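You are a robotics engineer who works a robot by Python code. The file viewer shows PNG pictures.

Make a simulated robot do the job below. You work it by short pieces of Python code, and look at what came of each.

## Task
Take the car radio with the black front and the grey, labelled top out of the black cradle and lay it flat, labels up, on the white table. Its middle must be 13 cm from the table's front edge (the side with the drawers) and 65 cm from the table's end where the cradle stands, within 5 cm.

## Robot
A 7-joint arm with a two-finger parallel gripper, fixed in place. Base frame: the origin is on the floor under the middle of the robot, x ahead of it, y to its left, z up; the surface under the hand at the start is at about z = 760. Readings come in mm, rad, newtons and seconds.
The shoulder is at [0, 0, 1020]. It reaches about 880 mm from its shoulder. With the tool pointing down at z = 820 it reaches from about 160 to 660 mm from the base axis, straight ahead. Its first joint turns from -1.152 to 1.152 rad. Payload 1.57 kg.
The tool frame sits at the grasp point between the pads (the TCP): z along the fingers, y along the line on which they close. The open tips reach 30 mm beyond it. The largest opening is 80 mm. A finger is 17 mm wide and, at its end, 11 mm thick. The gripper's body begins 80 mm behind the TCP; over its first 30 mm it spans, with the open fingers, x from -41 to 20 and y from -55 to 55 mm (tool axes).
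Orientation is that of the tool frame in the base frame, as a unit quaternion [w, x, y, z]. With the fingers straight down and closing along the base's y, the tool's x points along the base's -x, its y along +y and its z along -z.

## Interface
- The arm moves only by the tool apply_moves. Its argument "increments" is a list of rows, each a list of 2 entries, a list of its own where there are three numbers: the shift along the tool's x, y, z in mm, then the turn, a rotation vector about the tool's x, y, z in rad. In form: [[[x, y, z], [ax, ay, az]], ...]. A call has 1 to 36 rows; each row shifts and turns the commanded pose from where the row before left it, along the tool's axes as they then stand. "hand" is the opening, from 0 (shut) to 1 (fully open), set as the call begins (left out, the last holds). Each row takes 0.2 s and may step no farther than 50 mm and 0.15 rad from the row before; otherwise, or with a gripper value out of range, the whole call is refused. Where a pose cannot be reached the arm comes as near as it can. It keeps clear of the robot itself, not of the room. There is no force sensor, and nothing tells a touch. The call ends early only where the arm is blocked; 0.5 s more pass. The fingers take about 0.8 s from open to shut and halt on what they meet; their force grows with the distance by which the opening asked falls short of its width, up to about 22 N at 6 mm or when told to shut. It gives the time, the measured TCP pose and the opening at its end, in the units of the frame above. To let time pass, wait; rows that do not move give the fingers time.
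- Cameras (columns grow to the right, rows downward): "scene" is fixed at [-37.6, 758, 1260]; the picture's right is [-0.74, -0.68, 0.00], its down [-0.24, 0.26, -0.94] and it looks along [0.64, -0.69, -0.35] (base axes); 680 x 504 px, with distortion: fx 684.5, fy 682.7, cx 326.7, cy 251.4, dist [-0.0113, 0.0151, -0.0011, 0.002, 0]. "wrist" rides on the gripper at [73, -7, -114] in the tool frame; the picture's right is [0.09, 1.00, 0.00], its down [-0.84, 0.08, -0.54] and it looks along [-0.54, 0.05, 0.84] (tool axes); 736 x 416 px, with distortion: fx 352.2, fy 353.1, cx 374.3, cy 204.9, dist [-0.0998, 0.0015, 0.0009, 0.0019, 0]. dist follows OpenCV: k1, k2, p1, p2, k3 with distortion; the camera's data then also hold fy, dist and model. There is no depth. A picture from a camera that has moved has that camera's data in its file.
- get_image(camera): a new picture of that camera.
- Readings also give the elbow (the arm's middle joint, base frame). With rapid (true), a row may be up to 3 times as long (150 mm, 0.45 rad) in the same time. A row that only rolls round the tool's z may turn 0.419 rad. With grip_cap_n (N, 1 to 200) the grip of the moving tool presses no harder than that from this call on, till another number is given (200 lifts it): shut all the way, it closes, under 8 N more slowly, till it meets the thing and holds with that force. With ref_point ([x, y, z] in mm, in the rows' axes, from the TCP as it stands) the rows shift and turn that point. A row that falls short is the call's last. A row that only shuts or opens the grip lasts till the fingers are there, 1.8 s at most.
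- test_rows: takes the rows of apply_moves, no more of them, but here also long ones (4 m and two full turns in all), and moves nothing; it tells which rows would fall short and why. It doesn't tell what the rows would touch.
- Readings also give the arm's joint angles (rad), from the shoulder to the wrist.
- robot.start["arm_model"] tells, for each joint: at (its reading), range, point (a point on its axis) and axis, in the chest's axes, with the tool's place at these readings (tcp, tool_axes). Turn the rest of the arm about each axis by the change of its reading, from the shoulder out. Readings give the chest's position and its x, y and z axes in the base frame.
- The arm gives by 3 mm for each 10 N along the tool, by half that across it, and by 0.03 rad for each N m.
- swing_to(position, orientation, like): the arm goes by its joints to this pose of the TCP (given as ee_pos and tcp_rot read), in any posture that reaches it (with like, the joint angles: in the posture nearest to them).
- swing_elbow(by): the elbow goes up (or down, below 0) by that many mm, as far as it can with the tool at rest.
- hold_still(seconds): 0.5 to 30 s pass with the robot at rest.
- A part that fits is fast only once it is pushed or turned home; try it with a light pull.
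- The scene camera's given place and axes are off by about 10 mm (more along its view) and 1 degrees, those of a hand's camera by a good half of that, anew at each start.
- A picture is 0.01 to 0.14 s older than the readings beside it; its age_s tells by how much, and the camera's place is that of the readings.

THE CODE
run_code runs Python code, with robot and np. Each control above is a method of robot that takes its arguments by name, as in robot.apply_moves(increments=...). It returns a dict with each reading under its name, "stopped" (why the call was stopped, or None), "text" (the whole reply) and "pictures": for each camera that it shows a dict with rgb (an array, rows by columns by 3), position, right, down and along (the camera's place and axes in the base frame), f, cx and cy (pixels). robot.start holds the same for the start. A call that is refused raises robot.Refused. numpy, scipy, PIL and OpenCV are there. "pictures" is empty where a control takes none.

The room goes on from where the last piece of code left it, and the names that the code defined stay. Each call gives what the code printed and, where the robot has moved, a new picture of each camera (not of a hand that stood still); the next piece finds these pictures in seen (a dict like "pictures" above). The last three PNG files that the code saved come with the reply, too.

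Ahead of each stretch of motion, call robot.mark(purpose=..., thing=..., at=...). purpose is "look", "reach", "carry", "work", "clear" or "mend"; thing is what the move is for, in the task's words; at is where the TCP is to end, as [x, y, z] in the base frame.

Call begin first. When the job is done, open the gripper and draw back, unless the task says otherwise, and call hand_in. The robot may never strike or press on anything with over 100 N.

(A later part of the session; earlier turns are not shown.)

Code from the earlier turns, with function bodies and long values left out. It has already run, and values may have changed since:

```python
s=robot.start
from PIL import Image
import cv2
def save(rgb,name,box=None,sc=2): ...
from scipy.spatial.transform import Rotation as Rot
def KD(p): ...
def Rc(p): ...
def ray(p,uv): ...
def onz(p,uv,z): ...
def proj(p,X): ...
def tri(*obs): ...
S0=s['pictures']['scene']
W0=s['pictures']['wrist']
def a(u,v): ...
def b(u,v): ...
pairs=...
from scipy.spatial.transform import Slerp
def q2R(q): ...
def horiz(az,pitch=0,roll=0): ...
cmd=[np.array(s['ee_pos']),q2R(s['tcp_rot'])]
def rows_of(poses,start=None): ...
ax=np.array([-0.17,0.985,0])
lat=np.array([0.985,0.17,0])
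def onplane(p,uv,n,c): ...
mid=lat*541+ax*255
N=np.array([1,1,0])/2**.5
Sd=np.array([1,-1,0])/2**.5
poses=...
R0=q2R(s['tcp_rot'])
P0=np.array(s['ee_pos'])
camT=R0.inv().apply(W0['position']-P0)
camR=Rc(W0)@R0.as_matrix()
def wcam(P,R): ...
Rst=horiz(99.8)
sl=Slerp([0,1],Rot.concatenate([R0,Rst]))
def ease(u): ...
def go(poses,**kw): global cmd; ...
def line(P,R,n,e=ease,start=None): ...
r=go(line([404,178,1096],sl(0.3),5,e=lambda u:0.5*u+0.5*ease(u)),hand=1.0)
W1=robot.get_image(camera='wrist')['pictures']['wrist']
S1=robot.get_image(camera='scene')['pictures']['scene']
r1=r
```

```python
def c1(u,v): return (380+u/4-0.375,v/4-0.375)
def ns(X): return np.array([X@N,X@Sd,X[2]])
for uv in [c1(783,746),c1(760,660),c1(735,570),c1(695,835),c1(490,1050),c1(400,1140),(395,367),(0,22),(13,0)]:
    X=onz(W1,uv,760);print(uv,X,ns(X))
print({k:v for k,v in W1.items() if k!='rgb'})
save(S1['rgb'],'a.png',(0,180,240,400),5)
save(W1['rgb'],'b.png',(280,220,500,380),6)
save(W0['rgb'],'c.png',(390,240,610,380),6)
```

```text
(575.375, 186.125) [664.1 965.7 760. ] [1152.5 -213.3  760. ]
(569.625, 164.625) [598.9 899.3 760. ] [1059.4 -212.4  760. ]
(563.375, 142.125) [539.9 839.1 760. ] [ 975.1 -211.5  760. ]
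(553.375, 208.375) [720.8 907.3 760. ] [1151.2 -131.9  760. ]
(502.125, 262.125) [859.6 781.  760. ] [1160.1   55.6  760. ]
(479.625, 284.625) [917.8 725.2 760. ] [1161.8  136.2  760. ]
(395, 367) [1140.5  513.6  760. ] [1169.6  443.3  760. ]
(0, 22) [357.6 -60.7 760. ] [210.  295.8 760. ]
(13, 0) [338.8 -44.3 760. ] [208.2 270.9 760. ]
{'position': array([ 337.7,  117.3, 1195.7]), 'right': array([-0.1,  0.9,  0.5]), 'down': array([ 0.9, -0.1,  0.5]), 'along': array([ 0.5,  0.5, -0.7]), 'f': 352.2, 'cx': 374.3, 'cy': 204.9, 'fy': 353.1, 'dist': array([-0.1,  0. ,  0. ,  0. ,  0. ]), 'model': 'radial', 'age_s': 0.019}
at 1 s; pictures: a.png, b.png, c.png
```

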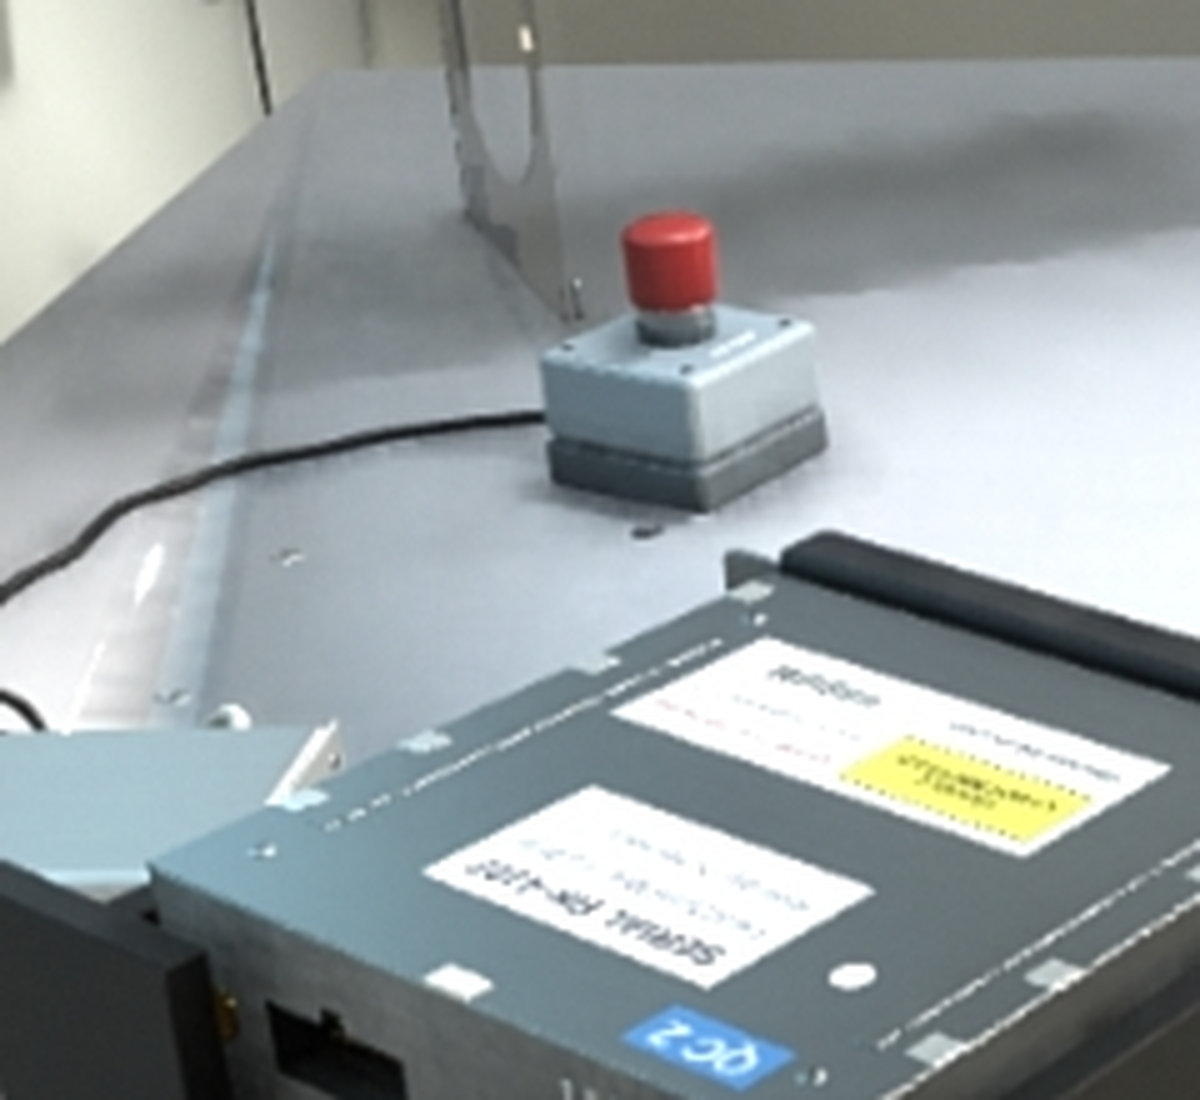

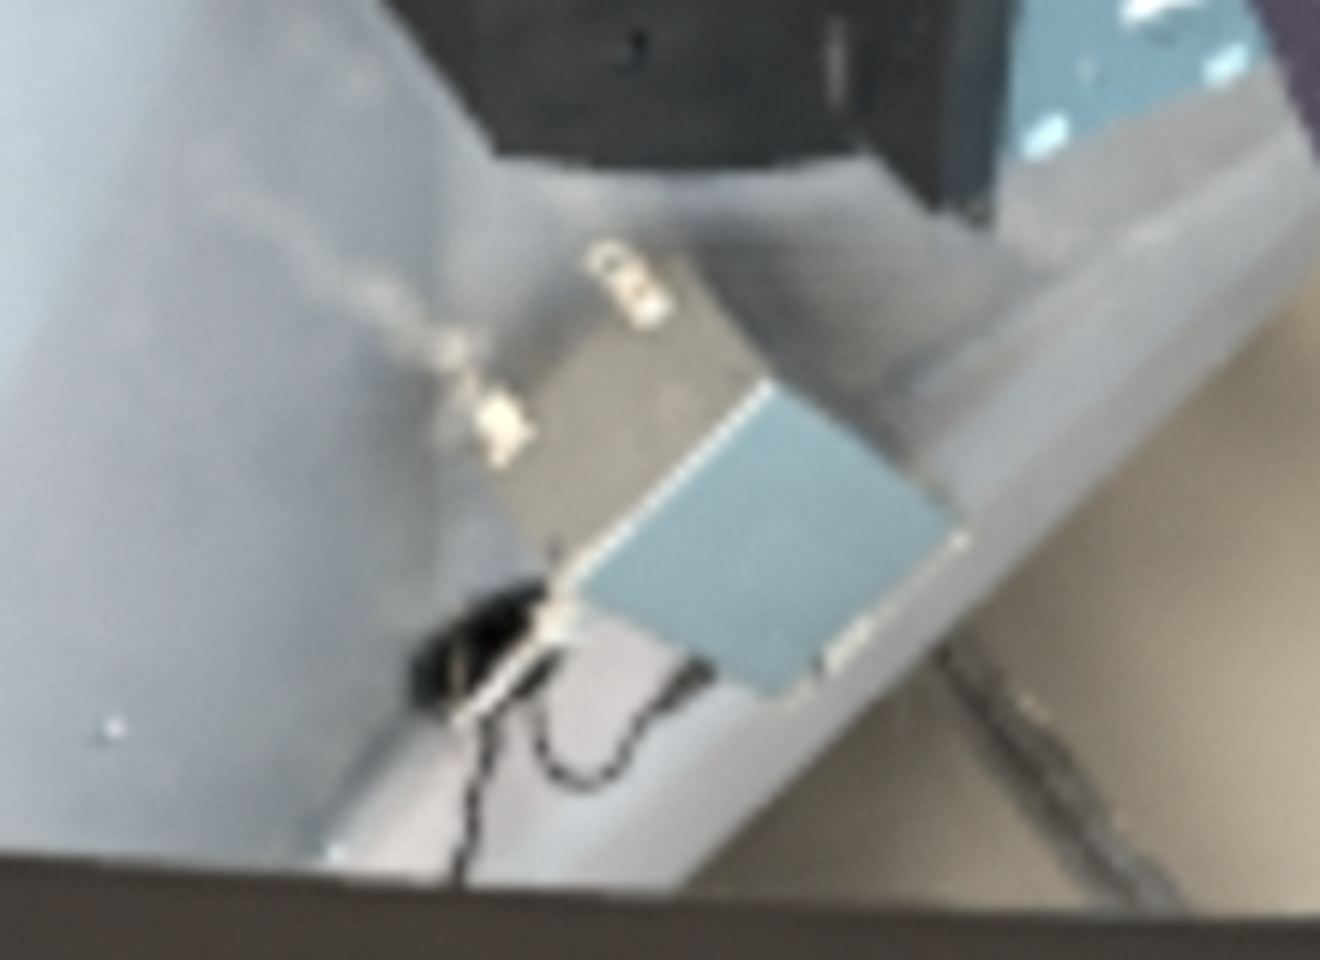

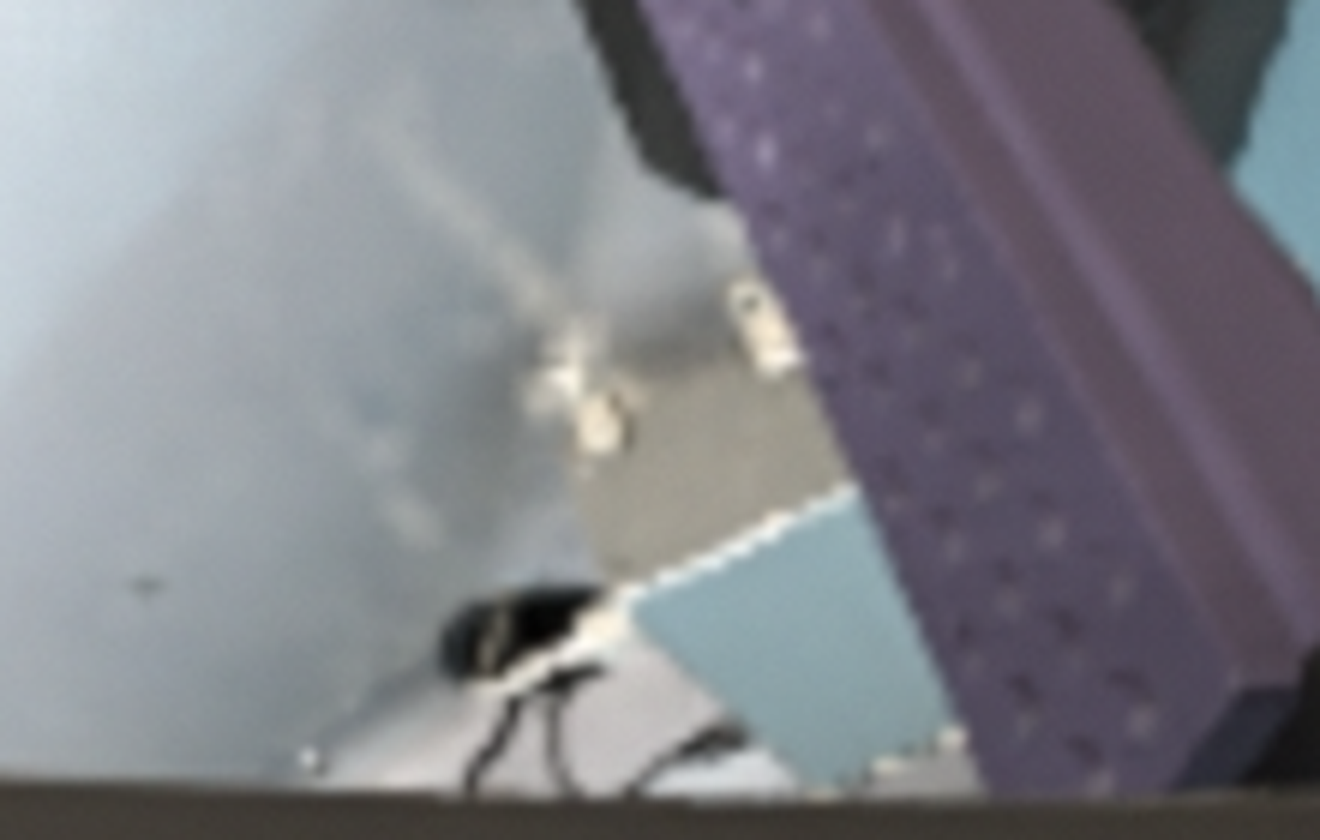

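```python
def crop(p,box,sc,name,gamma=1.0,marks=None):
    im=p['rgb'][box[1]:box[3],box[0]:box[2]].astype(np.float32)/255
    im=(np.clip(im,0,1)**gamma*255).astype(np.uint8)
    im=cv2.resize(im,None,fx=sc,fy=sc,interpolation=cv2.INTER_CUBIC)
    if marks is not None:
        for u,v in marks:
            cv2.circle(im,(int(round((u-box[0]+.5)*sc-.5)),int(round((v-box[1]+.5)*sc-.5))),3,(255,0,0),-1)
    if name: Image.fromarray(im).save(name)
    return im
def unc(box,sc): return lambda u,v:(box[0]+(u+.5)/sc-.5,box[1]+(v+.5)/sc-.5)
tipsT=np.array([[8.5,-40,30],[-8.5,-40,30],[8.5,40,30],[-8.5,40,30]])
tipsO=np.array([[8.5,-51,30],[-8.5,-51,30],[8.5,51,30],[-8.5,51,30]])
T=np.vstack([tipsT,tipsO])
P1=np.array(r1['ee_pos']);R1=q2R(r1['tcp_rot'])
m=proj(W0,P0+R0.apply(T));print(m)
Image.fromarray(np.hstack([crop(W0,(250,120,320,200),10,None,marks=m),crop(W1,(455,130,525,210),10,None,marks=m)])).save('a.png')
crop(S0,(375,150,465,210),12,'b.png',marks=proj(S0,P0+R0.apply(T)))
crop(S1,(330,155,420,215),12,'c.png',marks=proj(S1,P1+R1.apply(T)))
print(proj(S0,P0+R0.apply(T)),proj(S1,P1+R1.apply(T)))
```

```text
[[285.  143.8]
 [286.3 177.9]
 [464.6 159. ]
 [456.5 191.6]
 [260.1 141.9]
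 [262.8 176.1]
 [488.2 161.3]
 [479.  193.4]]
[[457.1 176.4]
 [444.8 174. ]
 [416.7 189.9]
 [404.  187.1]
 [462.3 174.7]
 [450.  172.4]
 [410.6 191.9]
 [397.9 189.1]] [[407.2 197.4]
 [394.6 195.2]
 [369.2 177.9]
 [356.  175.8]
 [412.  199.8]
 [399.4 197.6]
 [363.4 174.9]
 [350.1 172.9]]
at 1 s; pictures: a.png, b.png, c.png
```

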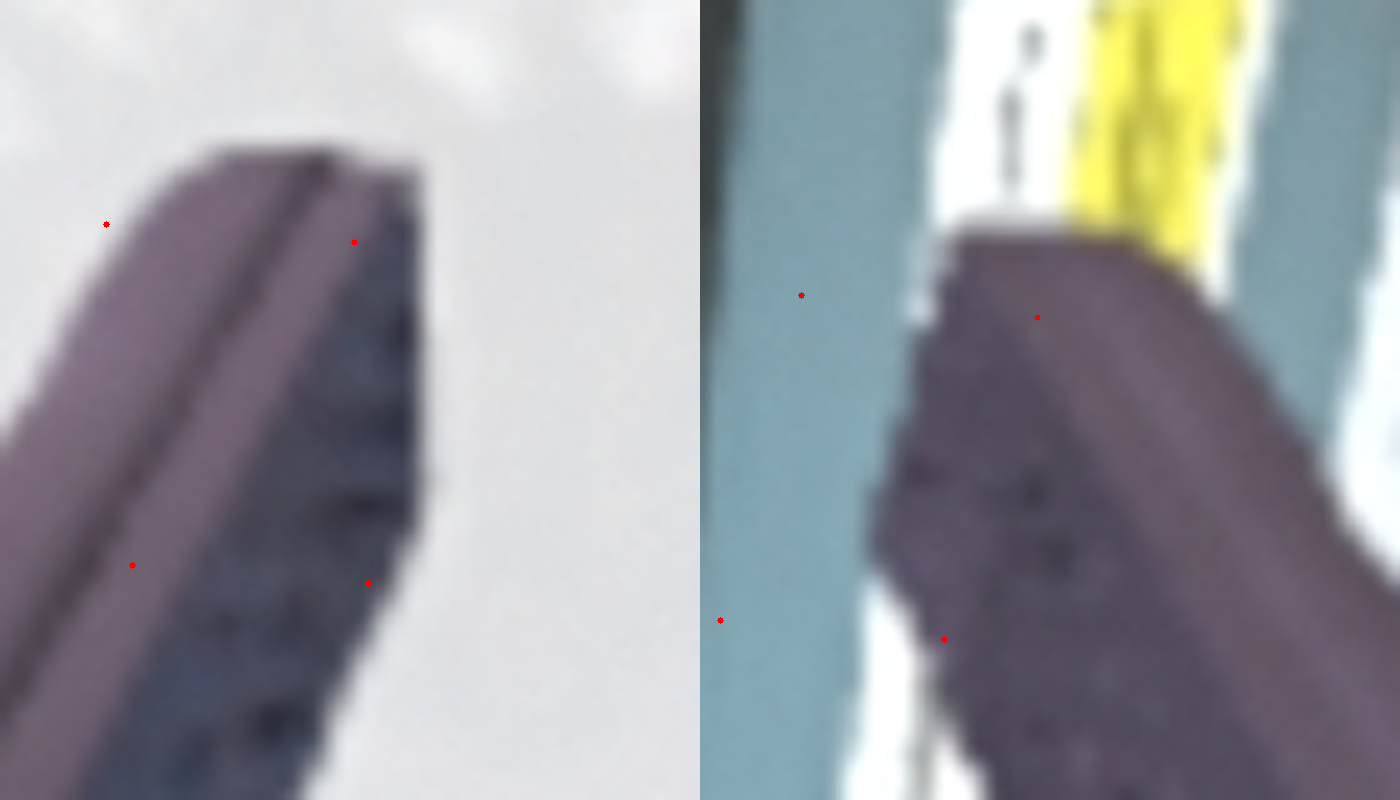

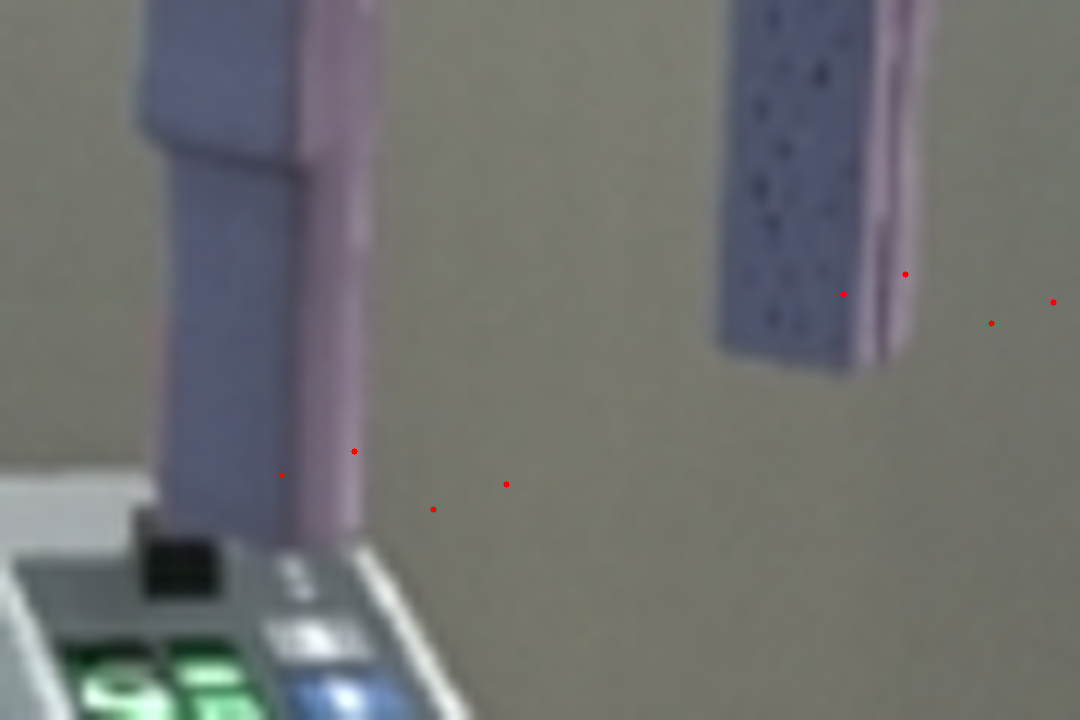

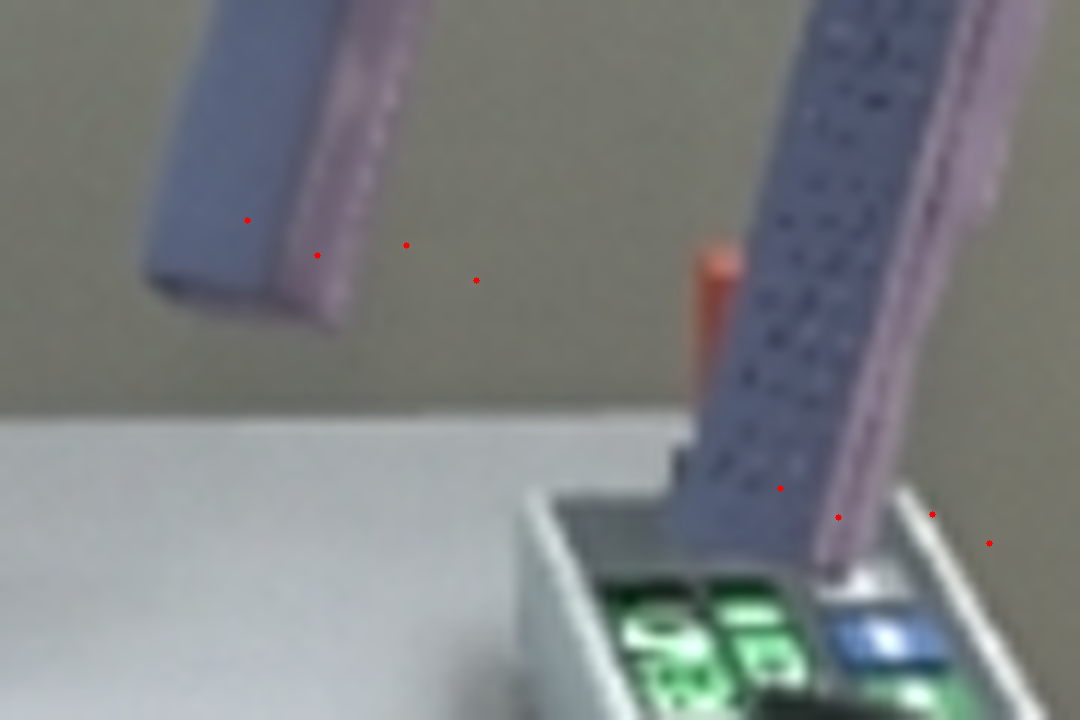

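```python
from scipy.optimize import least_squares
def edgepts(p,A,B,n=12,w=5):
    g=cv2.GaussianBlur(p['rgb'].astype(np.float32),(0,0),0.6); A=np.array(A,float);B=np.array(B,float)
    d=(B-A)/np.linalg.norm(B-A);nn=np.array([-d[1],d[0]]);out=[]
    ts=np.arange(-w,w+.01,.1)
    for f in np.linspace(0,1,n):
        c=A+(B-A)*f; prof=0
        for k in (-2,-1,0,1,2):
            q=c+d*k+ts[:,None]*nn
            prof=prof+cv2.remap(g,q[:,0].astype(np.float32)[None],q[:,1].astype(np.float32)[None],cv2.INTER_CUBIC,borderMode=cv2.BORDER_REPLICATE)[0]
        gr=np.linalg.norm(np.gradient(prof,axis=0),axis=1); gr=np.convolve(gr,np.ones(9)/9,'same')
        out.append(c+ts[np.argmax(gr)]*nn)
    return out
cams={'S':S0,'W0':W0,'W1':W1}; tcps={'W0':(P0,R0),'W1':(P1,R1)}
obs={}
def add(name,cam,uv): obs.setdefault(name,[]).append((cam,np.array(uv,float)))
for k,(p,q) in pairs.items():
    if k!='face top N': add(k,'S',a(*p)); add(k,'W0',b(*q))
add('plate screw','S',(368,416.7));add('plate screw','W0',b(418,62))
for k,uv in {'big FN':(405,514),'big RN':(537,486),'big FF':(351,893),'sm FN':(594,518),'sm RN':(695,494),'sm RF':(635,735),'dot':(670,437),'tab1':(367,390),'tab2':(513,363),'tab3':(641,338),'tab4':(718,325),'rtab':(715,598),'corner RN':(793,292),'flange1':(252,191),'flange2':(537,163),'screw top FN':(397,430),'tabF1':(297,970),'tabF2':(417,923)}.items(): add(k,'W1',c1(*uv))
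for k,uv in {'sm RN':(567,471),'dot':(682,460),'tab3':(843,459),'tab4':(749,518),'rtab':(367,464),'corner RN':(652,600),'tabF1':(600,152),'tabF2':(475,210),'tabF3':(341,273),'tabF4':(240,319)}.items(): add(k,'S',a(*uv))
for k,uv in {'tabF2':(655,1158),'tabF3':(802,1140),'tabF4':(891,1132)}.items(): add(k,'W0',b(*uv))
u1=unc((340,60),5);u2=unc((0,200),5)
add('boxA','S',u1(236,843));add('boxA','W0',u2(425,435));add('boxB','S',u1(424,845));add('boxB','W0',u2(243,300))
add('blue','S',u1(320,741));add('blue','W0',u2(188,506))
known=[] # cam, point(base), uv, sigma
for t,uv in zip(tipsT,[(291.5,136.0),(292,171.5),(479.5,152.8),(471.4,183.5)]): known.append(('W0',P0+R0.apply(t),np.array(uv),1.0))
u1=unc((375,150),12);u2=unc((330,155),12)
for t,uv in zip(tipsT,[(853,376),(716,350),(362,535)]): known.append(('S',P0+R0.apply(t),np.array(u1(*uv)),1.0))
for t,uv in zip(tipsT,[(812,572),(672,540),(343,330)]): known.append(('S',P1+R1.apply(t),np.array(u2(*uv)),1.0))
lines={'front':[('S',q) for q in edgepts(S0,(430,246),(572,497))]+[('W0',q) for q in edgepts(W0,(232,4),(170,83),5)+edgepts(W0,(160,96),(62,229),6)]+[('W1',q) for q in edgepts(W1,(3,18),(11,4),2)],
 'far':[('S',q) for q in edgepts(S0,(120,193),(270,191),4,3)+edgepts(S0,(320,190),(380,189),2,3)]+[('W0',q) for q in edgepts(W0,(32,351),(75,375),3,3)],
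 'back':[('S',q) for q in edgepts(S0,(60,199),(5,244),4,3)]+[('W1',q) for q in edgepts(W1,(572,190),(556,206),2,3)+edgepts(W1,(500,264),(445,318),4,3)+edgepts(W1,(430,333),(400,363),2,3)],
 'near':[('W1',q) for q in edgepts(W1,(574,182),(565,148),4,3)]}
def corr(name,x):
    p=dict(cams[name]);M=Rc(p)
    e=x[0:6] if name=='S' else x[6:12]
    p['position']=np.array(p['position'])+M.T@e[:3]
    M2=Rot.from_rotvec(e[3:]*np.pi/180).as_matrix()@M
    p['right'],p['down'],p['along']=M2; return p
def fixw(p,x=None):
    cams['_']=p; q=corr('_',X if x is None else x); del cams['_']; return q
def fit(zprior=3.0,verbose=True):
    global X,pts,C
    names=[k for k in obs if len(obs[k])>1]
    x0=np.r_[np.zeros(12),760,45,215,1260,1150,-212,np.concatenate([tri(*[(cams[c],uv) for c,uv in obs[k]])[0] for k in names])]
    def res(x,detail=False):
        C={k:corr(k,x) for k in cams};r=[x[0:3]/[10,10,15],x[3:6]/1.0,x[6:9]/5,x[9:12]/0.6,[(x[12]-760)/zprior]];D={}
        for i,k in enumerate(names):
            for c,uv in obs[k]:
                e=proj(C[c],x[18+3*i:21+3*i])[0]-uv; r.append(e/0.7); D[k+'@'+c]=e
        for j,(c,Xk,uv,sg) in enumerate(known):
            e=proj(C[c],Xk)[0]-uv; r.append(e/sg); D['known%d@'%j+c]=e
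        th=np.radians(x[13]);n=np.array([np.cos(th),np.sin(th),0]);sd=np.array([np.sin(th),-np.cos(th),0])
        for k,(v,w,c0) in {'front':(n,sd,x[14]),'far':(sd,n,x[15]),'back':(n,sd,x[16]),'near':(sd,n,x[17])}.items():
            for j,(c,uv) in enumerate(lines[k]):
                o,d=ray(C[c],uv);m=np.cross(w,v*c0+[0,0,x[12]]-o);m/=np.linalg.norm(m)
                e=(m@d)*C[c]['f']; r.append([e/0.8]); D[k+str(j)+'@'+c]=np.array([e])
        return D if detail else np.concatenate(r)
    o=least_squares(res,x0,loss='soft_l1');X=o.x
    sd=np.sqrt(np.diag(np.linalg.inv(o.jac.T@o.jac)))
    pts={k:X[18+3*i:21+3*i] for i,k in enumerate(names)};C={k:corr(k,X) for k in cams}
    print('cost',o.cost);print('S',X[:6].round(2).tolist(),'W',X[6:12].round(2).tolist());print('table z,yaw,front,far,back,near',X[12:18].round(2).tolist(),sd[12:18].round(2).tolist())
    print('big residuals',{k:v.round(1).tolist() for k,v in res(X,True).items() if np.abs(v).max()>1.3})
    if verbose:
        for i,k in enumerate(names): print(k,pts[k],sd[18+3*i:21+3*i])
fit(10)
```

```text
cost 17.861565222989682
S [7.58, -3.35, -15.3, -0.03, -0.19, -0.14] W [-4.3, 1.99, 6.6, 0.16, 0.14, -0.16]
table z,yaw,front,far,back,near [763.09, 45.22, 211.81, 1283.09, 1143.17, -193.03] [3.58, 0.16, 2.23, 15.95, 7.18, 3.18]
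big residuals {'known2@W0': [-0.3, -1.5], 'known3@W0': [-1.3, 1.9]}
big FN [435.6 368.5 949.5] [1.1 2.  1.6]
big RN [428.6 411.6 949.6] [1.1 2.4 1.6]
big RF [542.4 431.7 949.9] [1.8 2.8 1.8]
big FF [549.4 388.7 949.8] [1.7 2.4 1.7]
sm FN [438.3 439.6 949.5] [1.2 2.6 1.6]
sm FF [515.4 452.6 950.4] [1.6 2.9 1.7]
sm RF [509.5 493.5 949.8] [1.7 3.2 1.7]
screw top FN [414.2 358.2 949.8] [1.  1.9 1.6]
screw top RF [539.1 510.3 949.6] [1.9 3.4 1.8]
flange1 [373.6 366.5 868.9] [1.2 2.  2.2]
flange2 [356.3 470.5 868.8] [1.4 2.9 2.2]
corner RF [552.2 527.1 948.8] [2.  3.6 1.9]
tab1 [405.1 346.6 949.6] [1.  1.8 1.5]
tab2 [397.7 391.4 949.4] [1.  2.2 1.6]
plate screw [321.3 292.5 864.5] [1.2 1.5 2.1]
sm RN [432.1 480.5 949.1] [1.4 3.  1.7]
dot [416.  460.7 949.5] [1.3 2.8 1.6]
tab3 [390.1 435.5 949.4] [1.2 2.5 1.6]
tab4 [385.4 465.1 949.4] [1.3 2.8 1.6]
rtab [466.4 509.9 949.5] [1.7 3.3 1.7]
corner RN [375.7 496.8 947.9] [1.4 3.1 1.7]
tabF1 [574.  376.  949.5] [2.  2.4 1.7]
tabF2 [566.8 420.8 949.5] [1.9 2.7 1.7]
tabF3 [558.4 465.1 949.8] [1.9 3.1 1.8]
tabF4 [554.5 494.9 949.6] [1.9 3.3 1.8]
boxA [ 806.6 -371.3  795.7] [7.8 8.3 5.1]
boxB [ 745.4 -421.6  797. ] [6.8 9.1 5.1]
blue [ 860.1 -502.9  802.5] [ 9.9 12.4  6. ]
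at 1 s; pictures: none, as the robot has not moved
```

```python
fit(3,False)
d1=pts['big FF']-pts['big FN']+pts['big RF']-pts['big RN']+pts['tabF1']-pts['tab1']+pts['tabF4']-pts['tab4']
d2=pts['tab4']-pts['tab1']+pts['tabF4']-pts['tabF1']
azr=(np.degrees(np.arctan2(d1[1],d1[0]))+90+np.degrees(np.arctan2(d2[1],d2[0])))/2
print(np.degrees(np.arctan2(d1[1],d1[0])),np.degrees(np.arctan2(d2[1],d2[0])),azr)
ax=np.array([np.cos(np.radians(azr)),np.sin(np.radians(azr)),0]);lat=np.array([ax[1],-ax[0],0])
def rf(X): return np.array([X@lat,X@ax,X[2]])
for k in ['tab1','tabF1','tab4','tabF4','corner RN','corner RF','rtab','flange1']: print(k,rf(pts[k]))
X_,e=tri((C['S'],a(1165,255)),(C['W0'],b(597,573)),(C['W1'],c1(277,395)));print('face top N',rf(X_),e)
X_,e=tri((C['S'],a(660,104)),(C['W1'],c1(228,1020)));print('face top F',rf(X_),e)
print('plate edge',[rf(onz(C['S'],uv,865)) for uv in [(297,368),(388,396)]])
for uv in [(190,570),(535,728),(400,660)]: print('rear bottom',rf(onplane(C['S'],a(*uv),ax,pts['corner RN']@ax)))
for uv in [(597,573),(470,485),(660,570)]: print('face side',rf(onplane(C['W0'],b(*uv),lat,pts['corner RN']@lat)))
```

```text
cost 18.06598814400621
S [7.84, -3.19, -15.31, -0.03, -0.17, -0.15] W [-4.18, 2.01, 6.45, 0.16, 0.18, -0.15]
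table z,yaw,front,far,back,near [761.43, 45.23, 211.03, 1289.53, 1145.66, -193.62] [2.59, 0.15, 1.92, 12.76, 6.17, 3.08]
big residuals {'known2@W0': [-0.4, -1.5], 'known3@W0': [-1.4, 1.9]}
9.981523457637046 99.40054229569121 99.69103287666414
tab1 [457.7 273.4 949.4]
tabF1 [629.3 274.  949.3]
tab4 [458.2 393.6 949.3]
tabF4 [630.  394.5 949.4]
corner RN [454.  426.4 947.7]
corner RF [633.2 426.6 948.7]
rtab [545.7 424.  949.3]
flange1 [430.  298.4 868.8]
face top N [453.2 245.1 952.3] [0.1, 0.7, 0.8]
face top F [632.9 246.6 953.6] [0.0, 0.0]
plate edge [array([483.4, 193.7, 865. ]), array([366.5, 189.5, 865. ])]
rear bottom [618.  426.4 897.8]
rear bottom [496.4 426.4 899.6]
rear bottom [540.8 426.4 900.7]
face side [454.  246.5 949.4]
face side [454.  245.8 898.8]
face side [454.  260.6 949.4]
at 1 s; pictures: none, as the robot has not moved
```

```python
def RP(l,a_,z): return lat*l+ax*a_+np.array([0,0,z])
def trap(u,k=0.25):
    v=1/(1-k)
    return v*u*u/(2*k) if u<k else (1-v*(1-u)**2/(2*k) if u>1-k else v*(u-k/2))
def bez(ctrl,R,n,e=trap,er=None):
    ctrl=[cmd[0]]+[np.array(c,float) for c in ctrl]; sl=Slerp([0,1],Rot.concatenate([cmd[1],R]));out=[]
    for i in range(1,n+1):
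        u=e(i/n);c=list(ctrl)
        while len(c)>1: c=[c[j]*(1-u)+c[j+1]*u for j in range(len(c)-1)]
        out.append((c[0],sl(min(1,max(0,(er or (lambda t:t))(u))))))
    return out
def chk(poses):
    rows=rows_of(poses);print('max step',round(max(np.linalg.norm(r[0]) for r in rows),1),round(max(np.linalg.norm(r[1]) for r in rows),3),len(rows))
    print(robot.test_rows(increments=rows)['text'])
Rg=horiz(azr)
print(rf(cmd[0]))
poses=bez([RP(530,115,960),RP(543.6,160,925)],Rg,11)
chk(poses)
r=go(poses)
W2=robot.get_image(camera='wrist')['pictures']['wrist'];S2=robot.get_image(camera='scene')['pictures']['scene'];r2=r
crop(W2,(200,0,560,330),4,'a.png',0.55)
```

```text
[ 428.2  107.5 1096. ]
max step 33.1 0.134 11
every row is in reach
stopped None t 4.0 pos [508.6, 249.7, 925.2] w 80.1 joints [-0.058, 0.988, 0.38, 1.089, 1.485, 1.642, -0.894]
 pos err [-0.3  0.5  0.2] rot err (tool, deg) [-0.05, 0.04, -0.33]
at 4 s; pictures: scene, wrist, a.png
```

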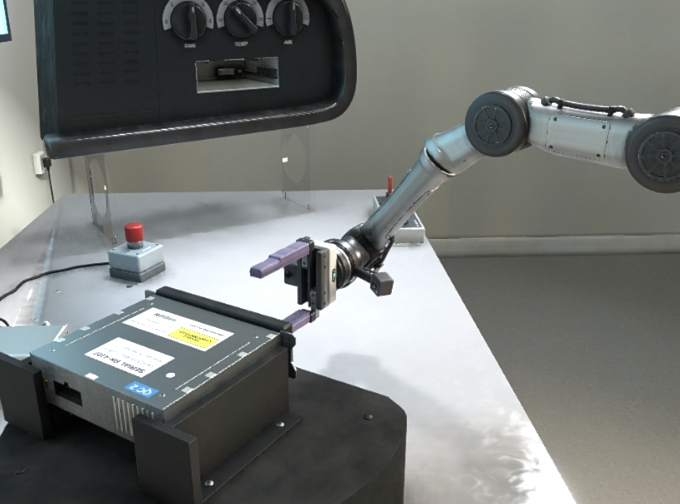

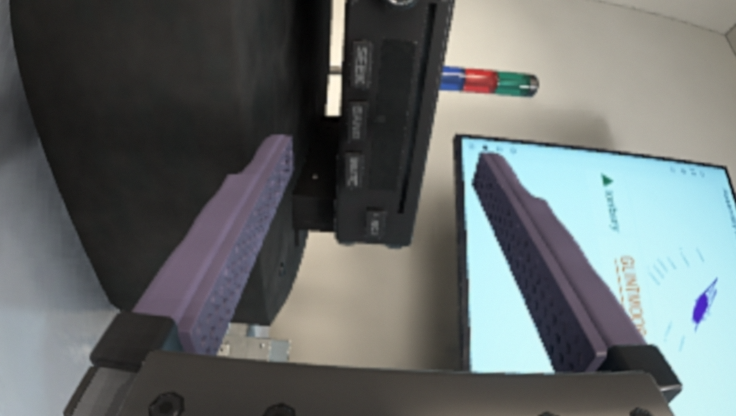

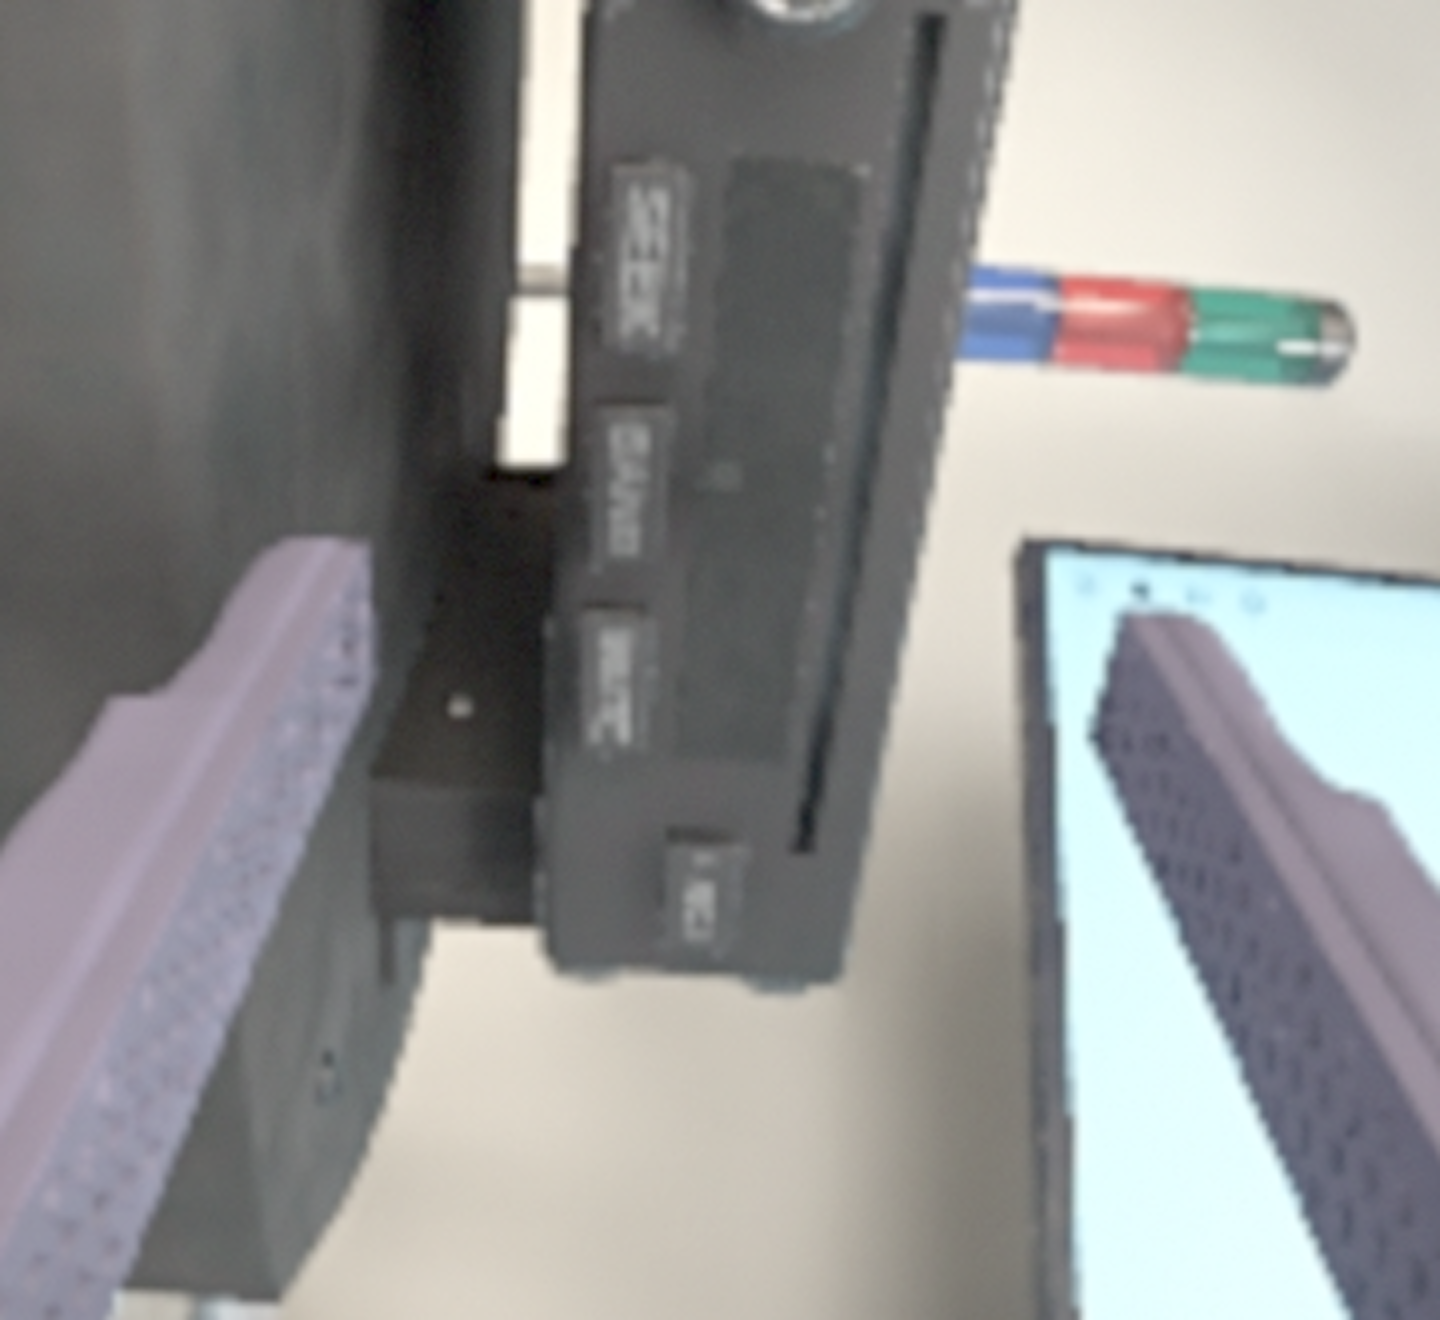

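```python
P2=np.array(r2['ee_pos']);R2=q2R(r2['tcp_rot'])
cams['W2']=W2; Wc=fixw(W2); u=unc((200,0),4)
for k,uv in {'bot L':(585,20),'bot m':(568,400),'bot R':(548,965),'top L':(1018,20),'top m':(945,400),'top R':(842,975),'disp LB':(730,158),'disp LT':(865,168),'disp RB':(675,755),'disp RT':(785,760),
 'seek top':(692,260),'seek bot':(608,260),'band top L':(672,410),'band top R':(655,570),'band bot':(595,490),'slot L':(932,18),'slot R':(800,852)}.items():
    print(k,rf(onplane(Wc,u(*uv),ax,245.7)))
for k,uv in {'wall bot':(372,780),'wall bot2':(380,915)}.items(): print(k,rf(onplane(Wc,u(*uv),ax,263)))
body=np.array([[x,y,z] for x in(-41,20) for y in(-55,55) for z in (-80,-110)])
crop(S2,(240,215,410,345),8,'b.png',0.7,marks=np.vstack([proj(C['S'],P2+R2.apply(T)),proj(C['S'],P2+R2.apply(body))]))
```

```text
bot L [486.2 245.7 899.5]
bot m [534.7 245.7 900. ]
bot R [635.2 245.7 900.9]
top L [480.8 245.7 953.1]
top m [529.7 245.7 952.5]
top R [632.6 245.7 953.2]
disp LB [500.9 245.7 919.2]
disp LT [500.4 245.7 936.7]
disp RB [590.4 245.7 919.8]
disp RT [589.7 245.7 937.5]
seek top [514.2 245.7 915.5]
seek bot [515.2 245.7 904.3]
band top L [534.8 245.7 914.6]
band top R [559.  245.7 914.1]
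band bot [547.5 245.7 904.5]
slot L [481.8 245.7 942.4]
slot R [607.1 245.7 942.2]
wall bot [610.5 263.  867.2]
wall bot2 [640.3 263.  867.7]
at 4 s; pictures: b.png
```

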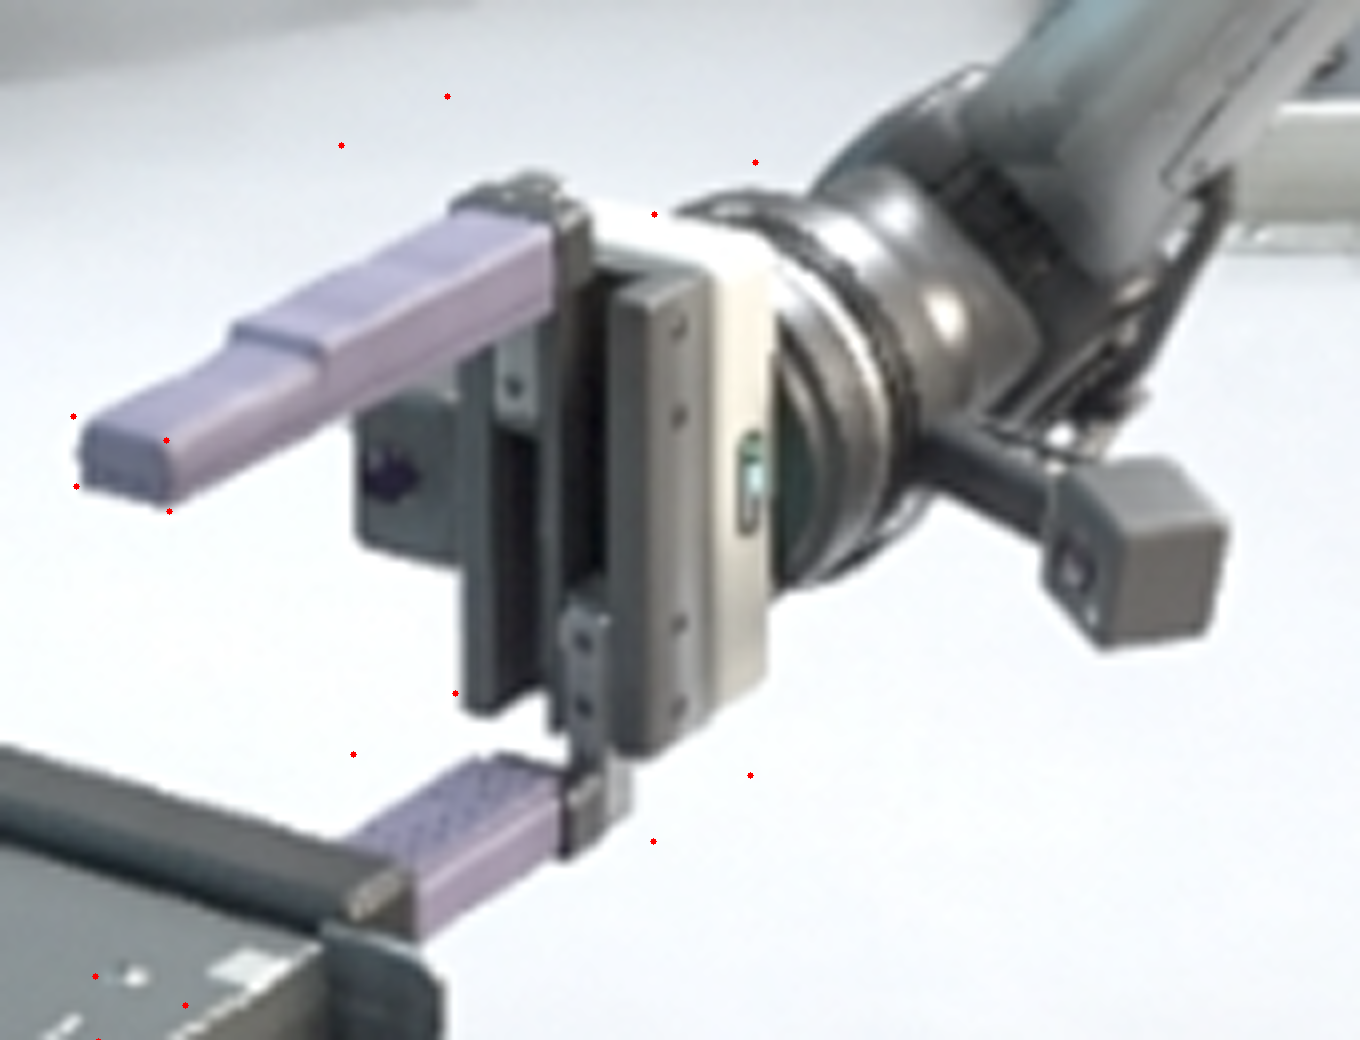

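```python
Pg=RP(543.8,267.7,926.3)
robot.mark(purpose='reach',thing='car radio',at=[float(v) for v in Pg])
r=go(line(Pg,Rg,6),hand=0.9)
W3=robot.get_image(camera='wrist')['pictures']['wrist'];S3=robot.get_image(camera='scene')['pictures']['scene'];r3=r
crop(S3,(120,240,380,420),5,'b.png',0.7)
```

```text
stopped None t 5.5 pos [490.5, 357.9, 927.8] w 72.1 joints [-0.258, 0.977, 0.389, 1.091, 1.639, 1.517, -0.892]
 pos err [-0.5  2.5  1.5] rot err (tool, deg) [-0.05, 0.04, -0.33]
at 6 s; pictures: scene, wrist, b.png
```

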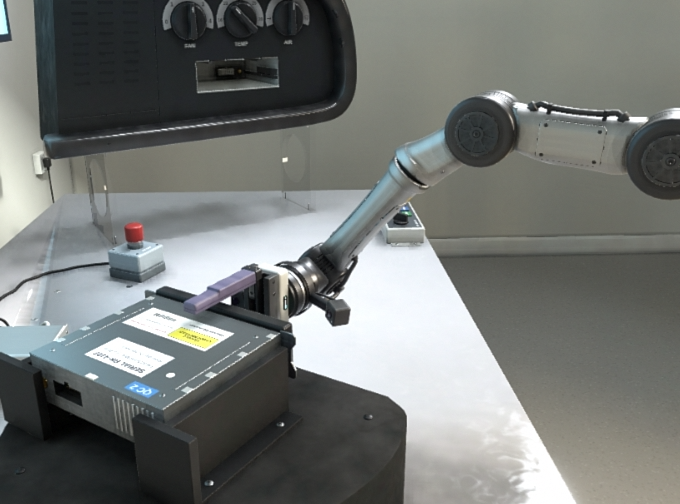

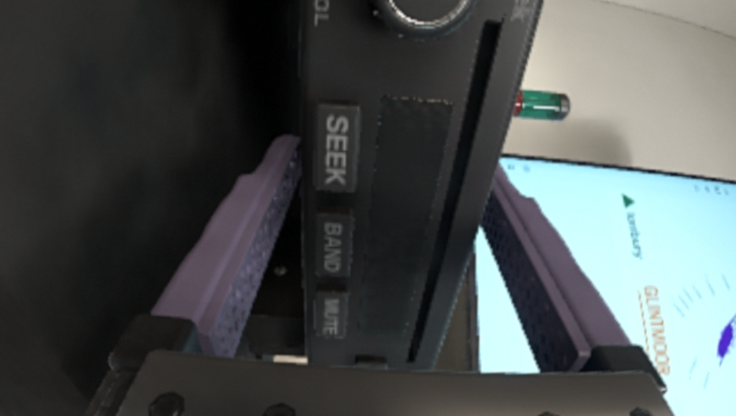

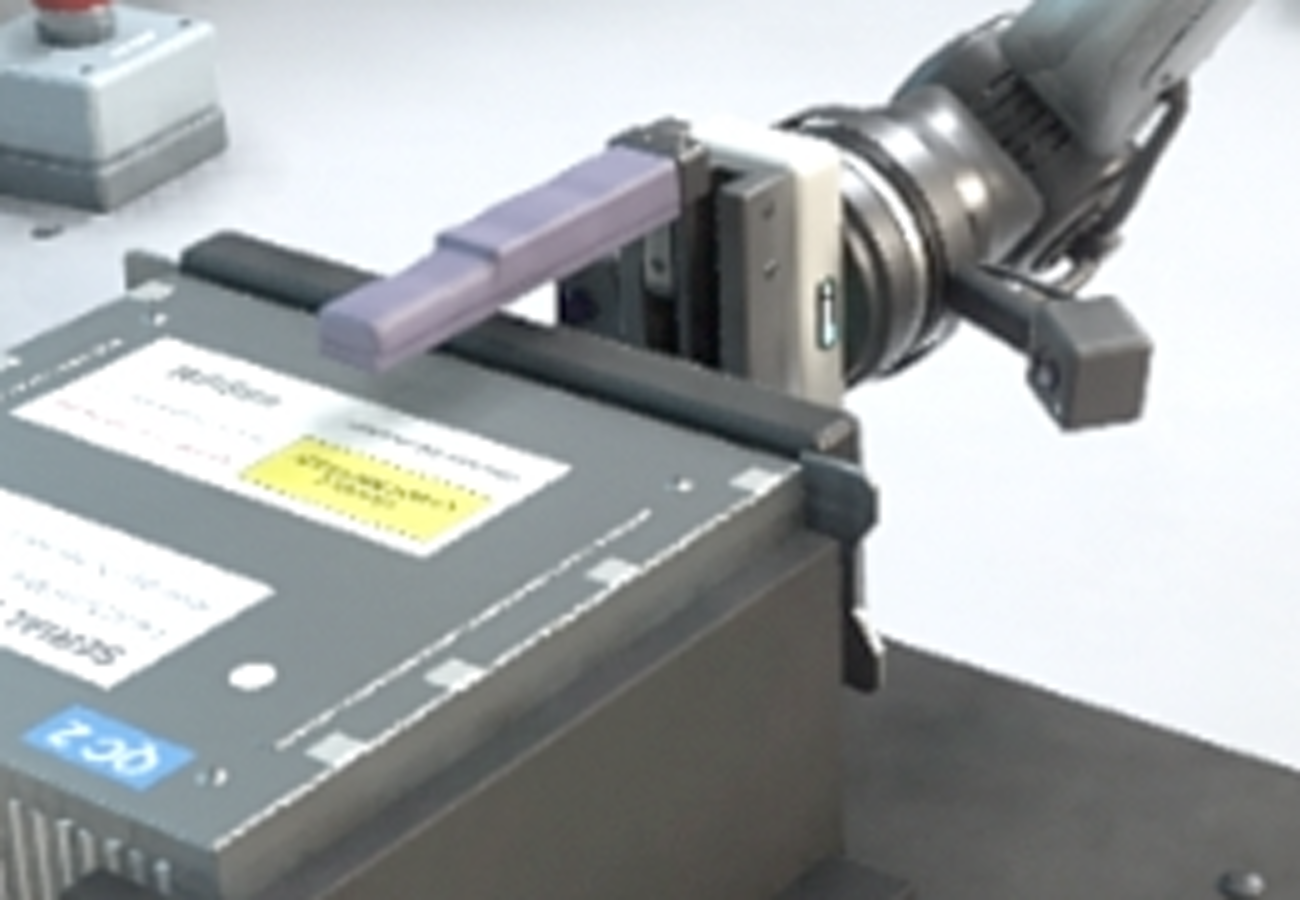

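```python
g=robot.get_image(camera='wrist');print(g['text']);W3=g['pictures']['wrist']
def tcp_of(W):
    R=Rot.from_matrix(Rc(W).T@camR); return W['position']-R.apply(camT),R
print(tcp_of(W3)[0],rf(tcp_of(W3)[0]))
Wc3=fixw(W3)
for k,p2,p3 in [('disp LT',u(865,168),(452,101)),('disp LB',u(730,158),(383,95)),('slot L',u(932,18),(493,21)),('slot R',u(800,852),(413,361))]:
    X_,e=tri((Wc,p2),(Wc3,p3));print(k,rf(X_),e)
for uv in [(302,20),(302,150),(305,350),(541,5),(490,190),(437,362)]: print(uv,rf(onplane(Wc3,uv,ax,245.7)))
```

```text
taken
[490.2 355.8 926.4] [543.1 268.2 926.4]
disp LT [500.3 246.3 937. ] [0.3, 0.3]
disp LB [501.4 250.2 919.8] [0.4, 0.4]
slot L [481.2 244.4 942.3] [0.5, 0.5]
slot R [606.1 244.4 942.8] [0.8, 0.8]
(302, 20) [484.8 245.7 900.1]
(302, 150) [516.6 245.7 900. ]
(305, 350) [604.7 245.7 899.1]
(541, 5) [476.  245.7 952.8]
(490, 190) [524.  245.7 953.3]
(437, 362) [607.9 245.7 954.3]
at 6 s; pictures: none, as the robot has not moved
```

```python
r=go([(cmd[0],cmd[1])],hand=0.0)
S4=robot.get_image(camera='scene')['pictures']['scene'];W4=robot.get_image(camera='wrist')['pictures']['wrist']
print(rf(tcp_of(W4)[0]))
if 47<r['width']<56:
    robot.mark(purpose='carry',thing='car radio',at=[float(v) for v in N*176+Sd*456+[0,0,788]])
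    r=go(line(cmd[0]+[0,0,68],Rg,6))
    S5=robot.get_image(camera='scene')['pictures']['scene'];W5=robot.get_image(camera='wrist')['pictures']['wrist'];r5=r
    print(rf(tcp_of(W5)[0]))
    crop(S5,(0,190,400,450),3,'b.png',0.7)
```

```text
stopped None t 6.6 pos [491.1, 355.8, 927.7] w 55.1 joints [-0.257, 0.977, 0.387, 1.089, 1.637, 1.517, -0.888]
 pos err [0.1 0.4 1.4] rot err (tool, deg) [-0.05, 0.04, -0.33]
[543.2 267.3 926.3]
stopped None t 8.8 pos [489.9, 356.5, 994.8] w 55.1 joints [-0.257, 0.845, 0.367, 1.152, 1.634, 1.51, -0.794]
 pos err [-1.1  1.1  0.5] rot err (tool, deg) [-0.08, 0.04, -0.01]
[544.2 267.4 993. ]
at 9 s; pictures: scene, wrist, b.png
```

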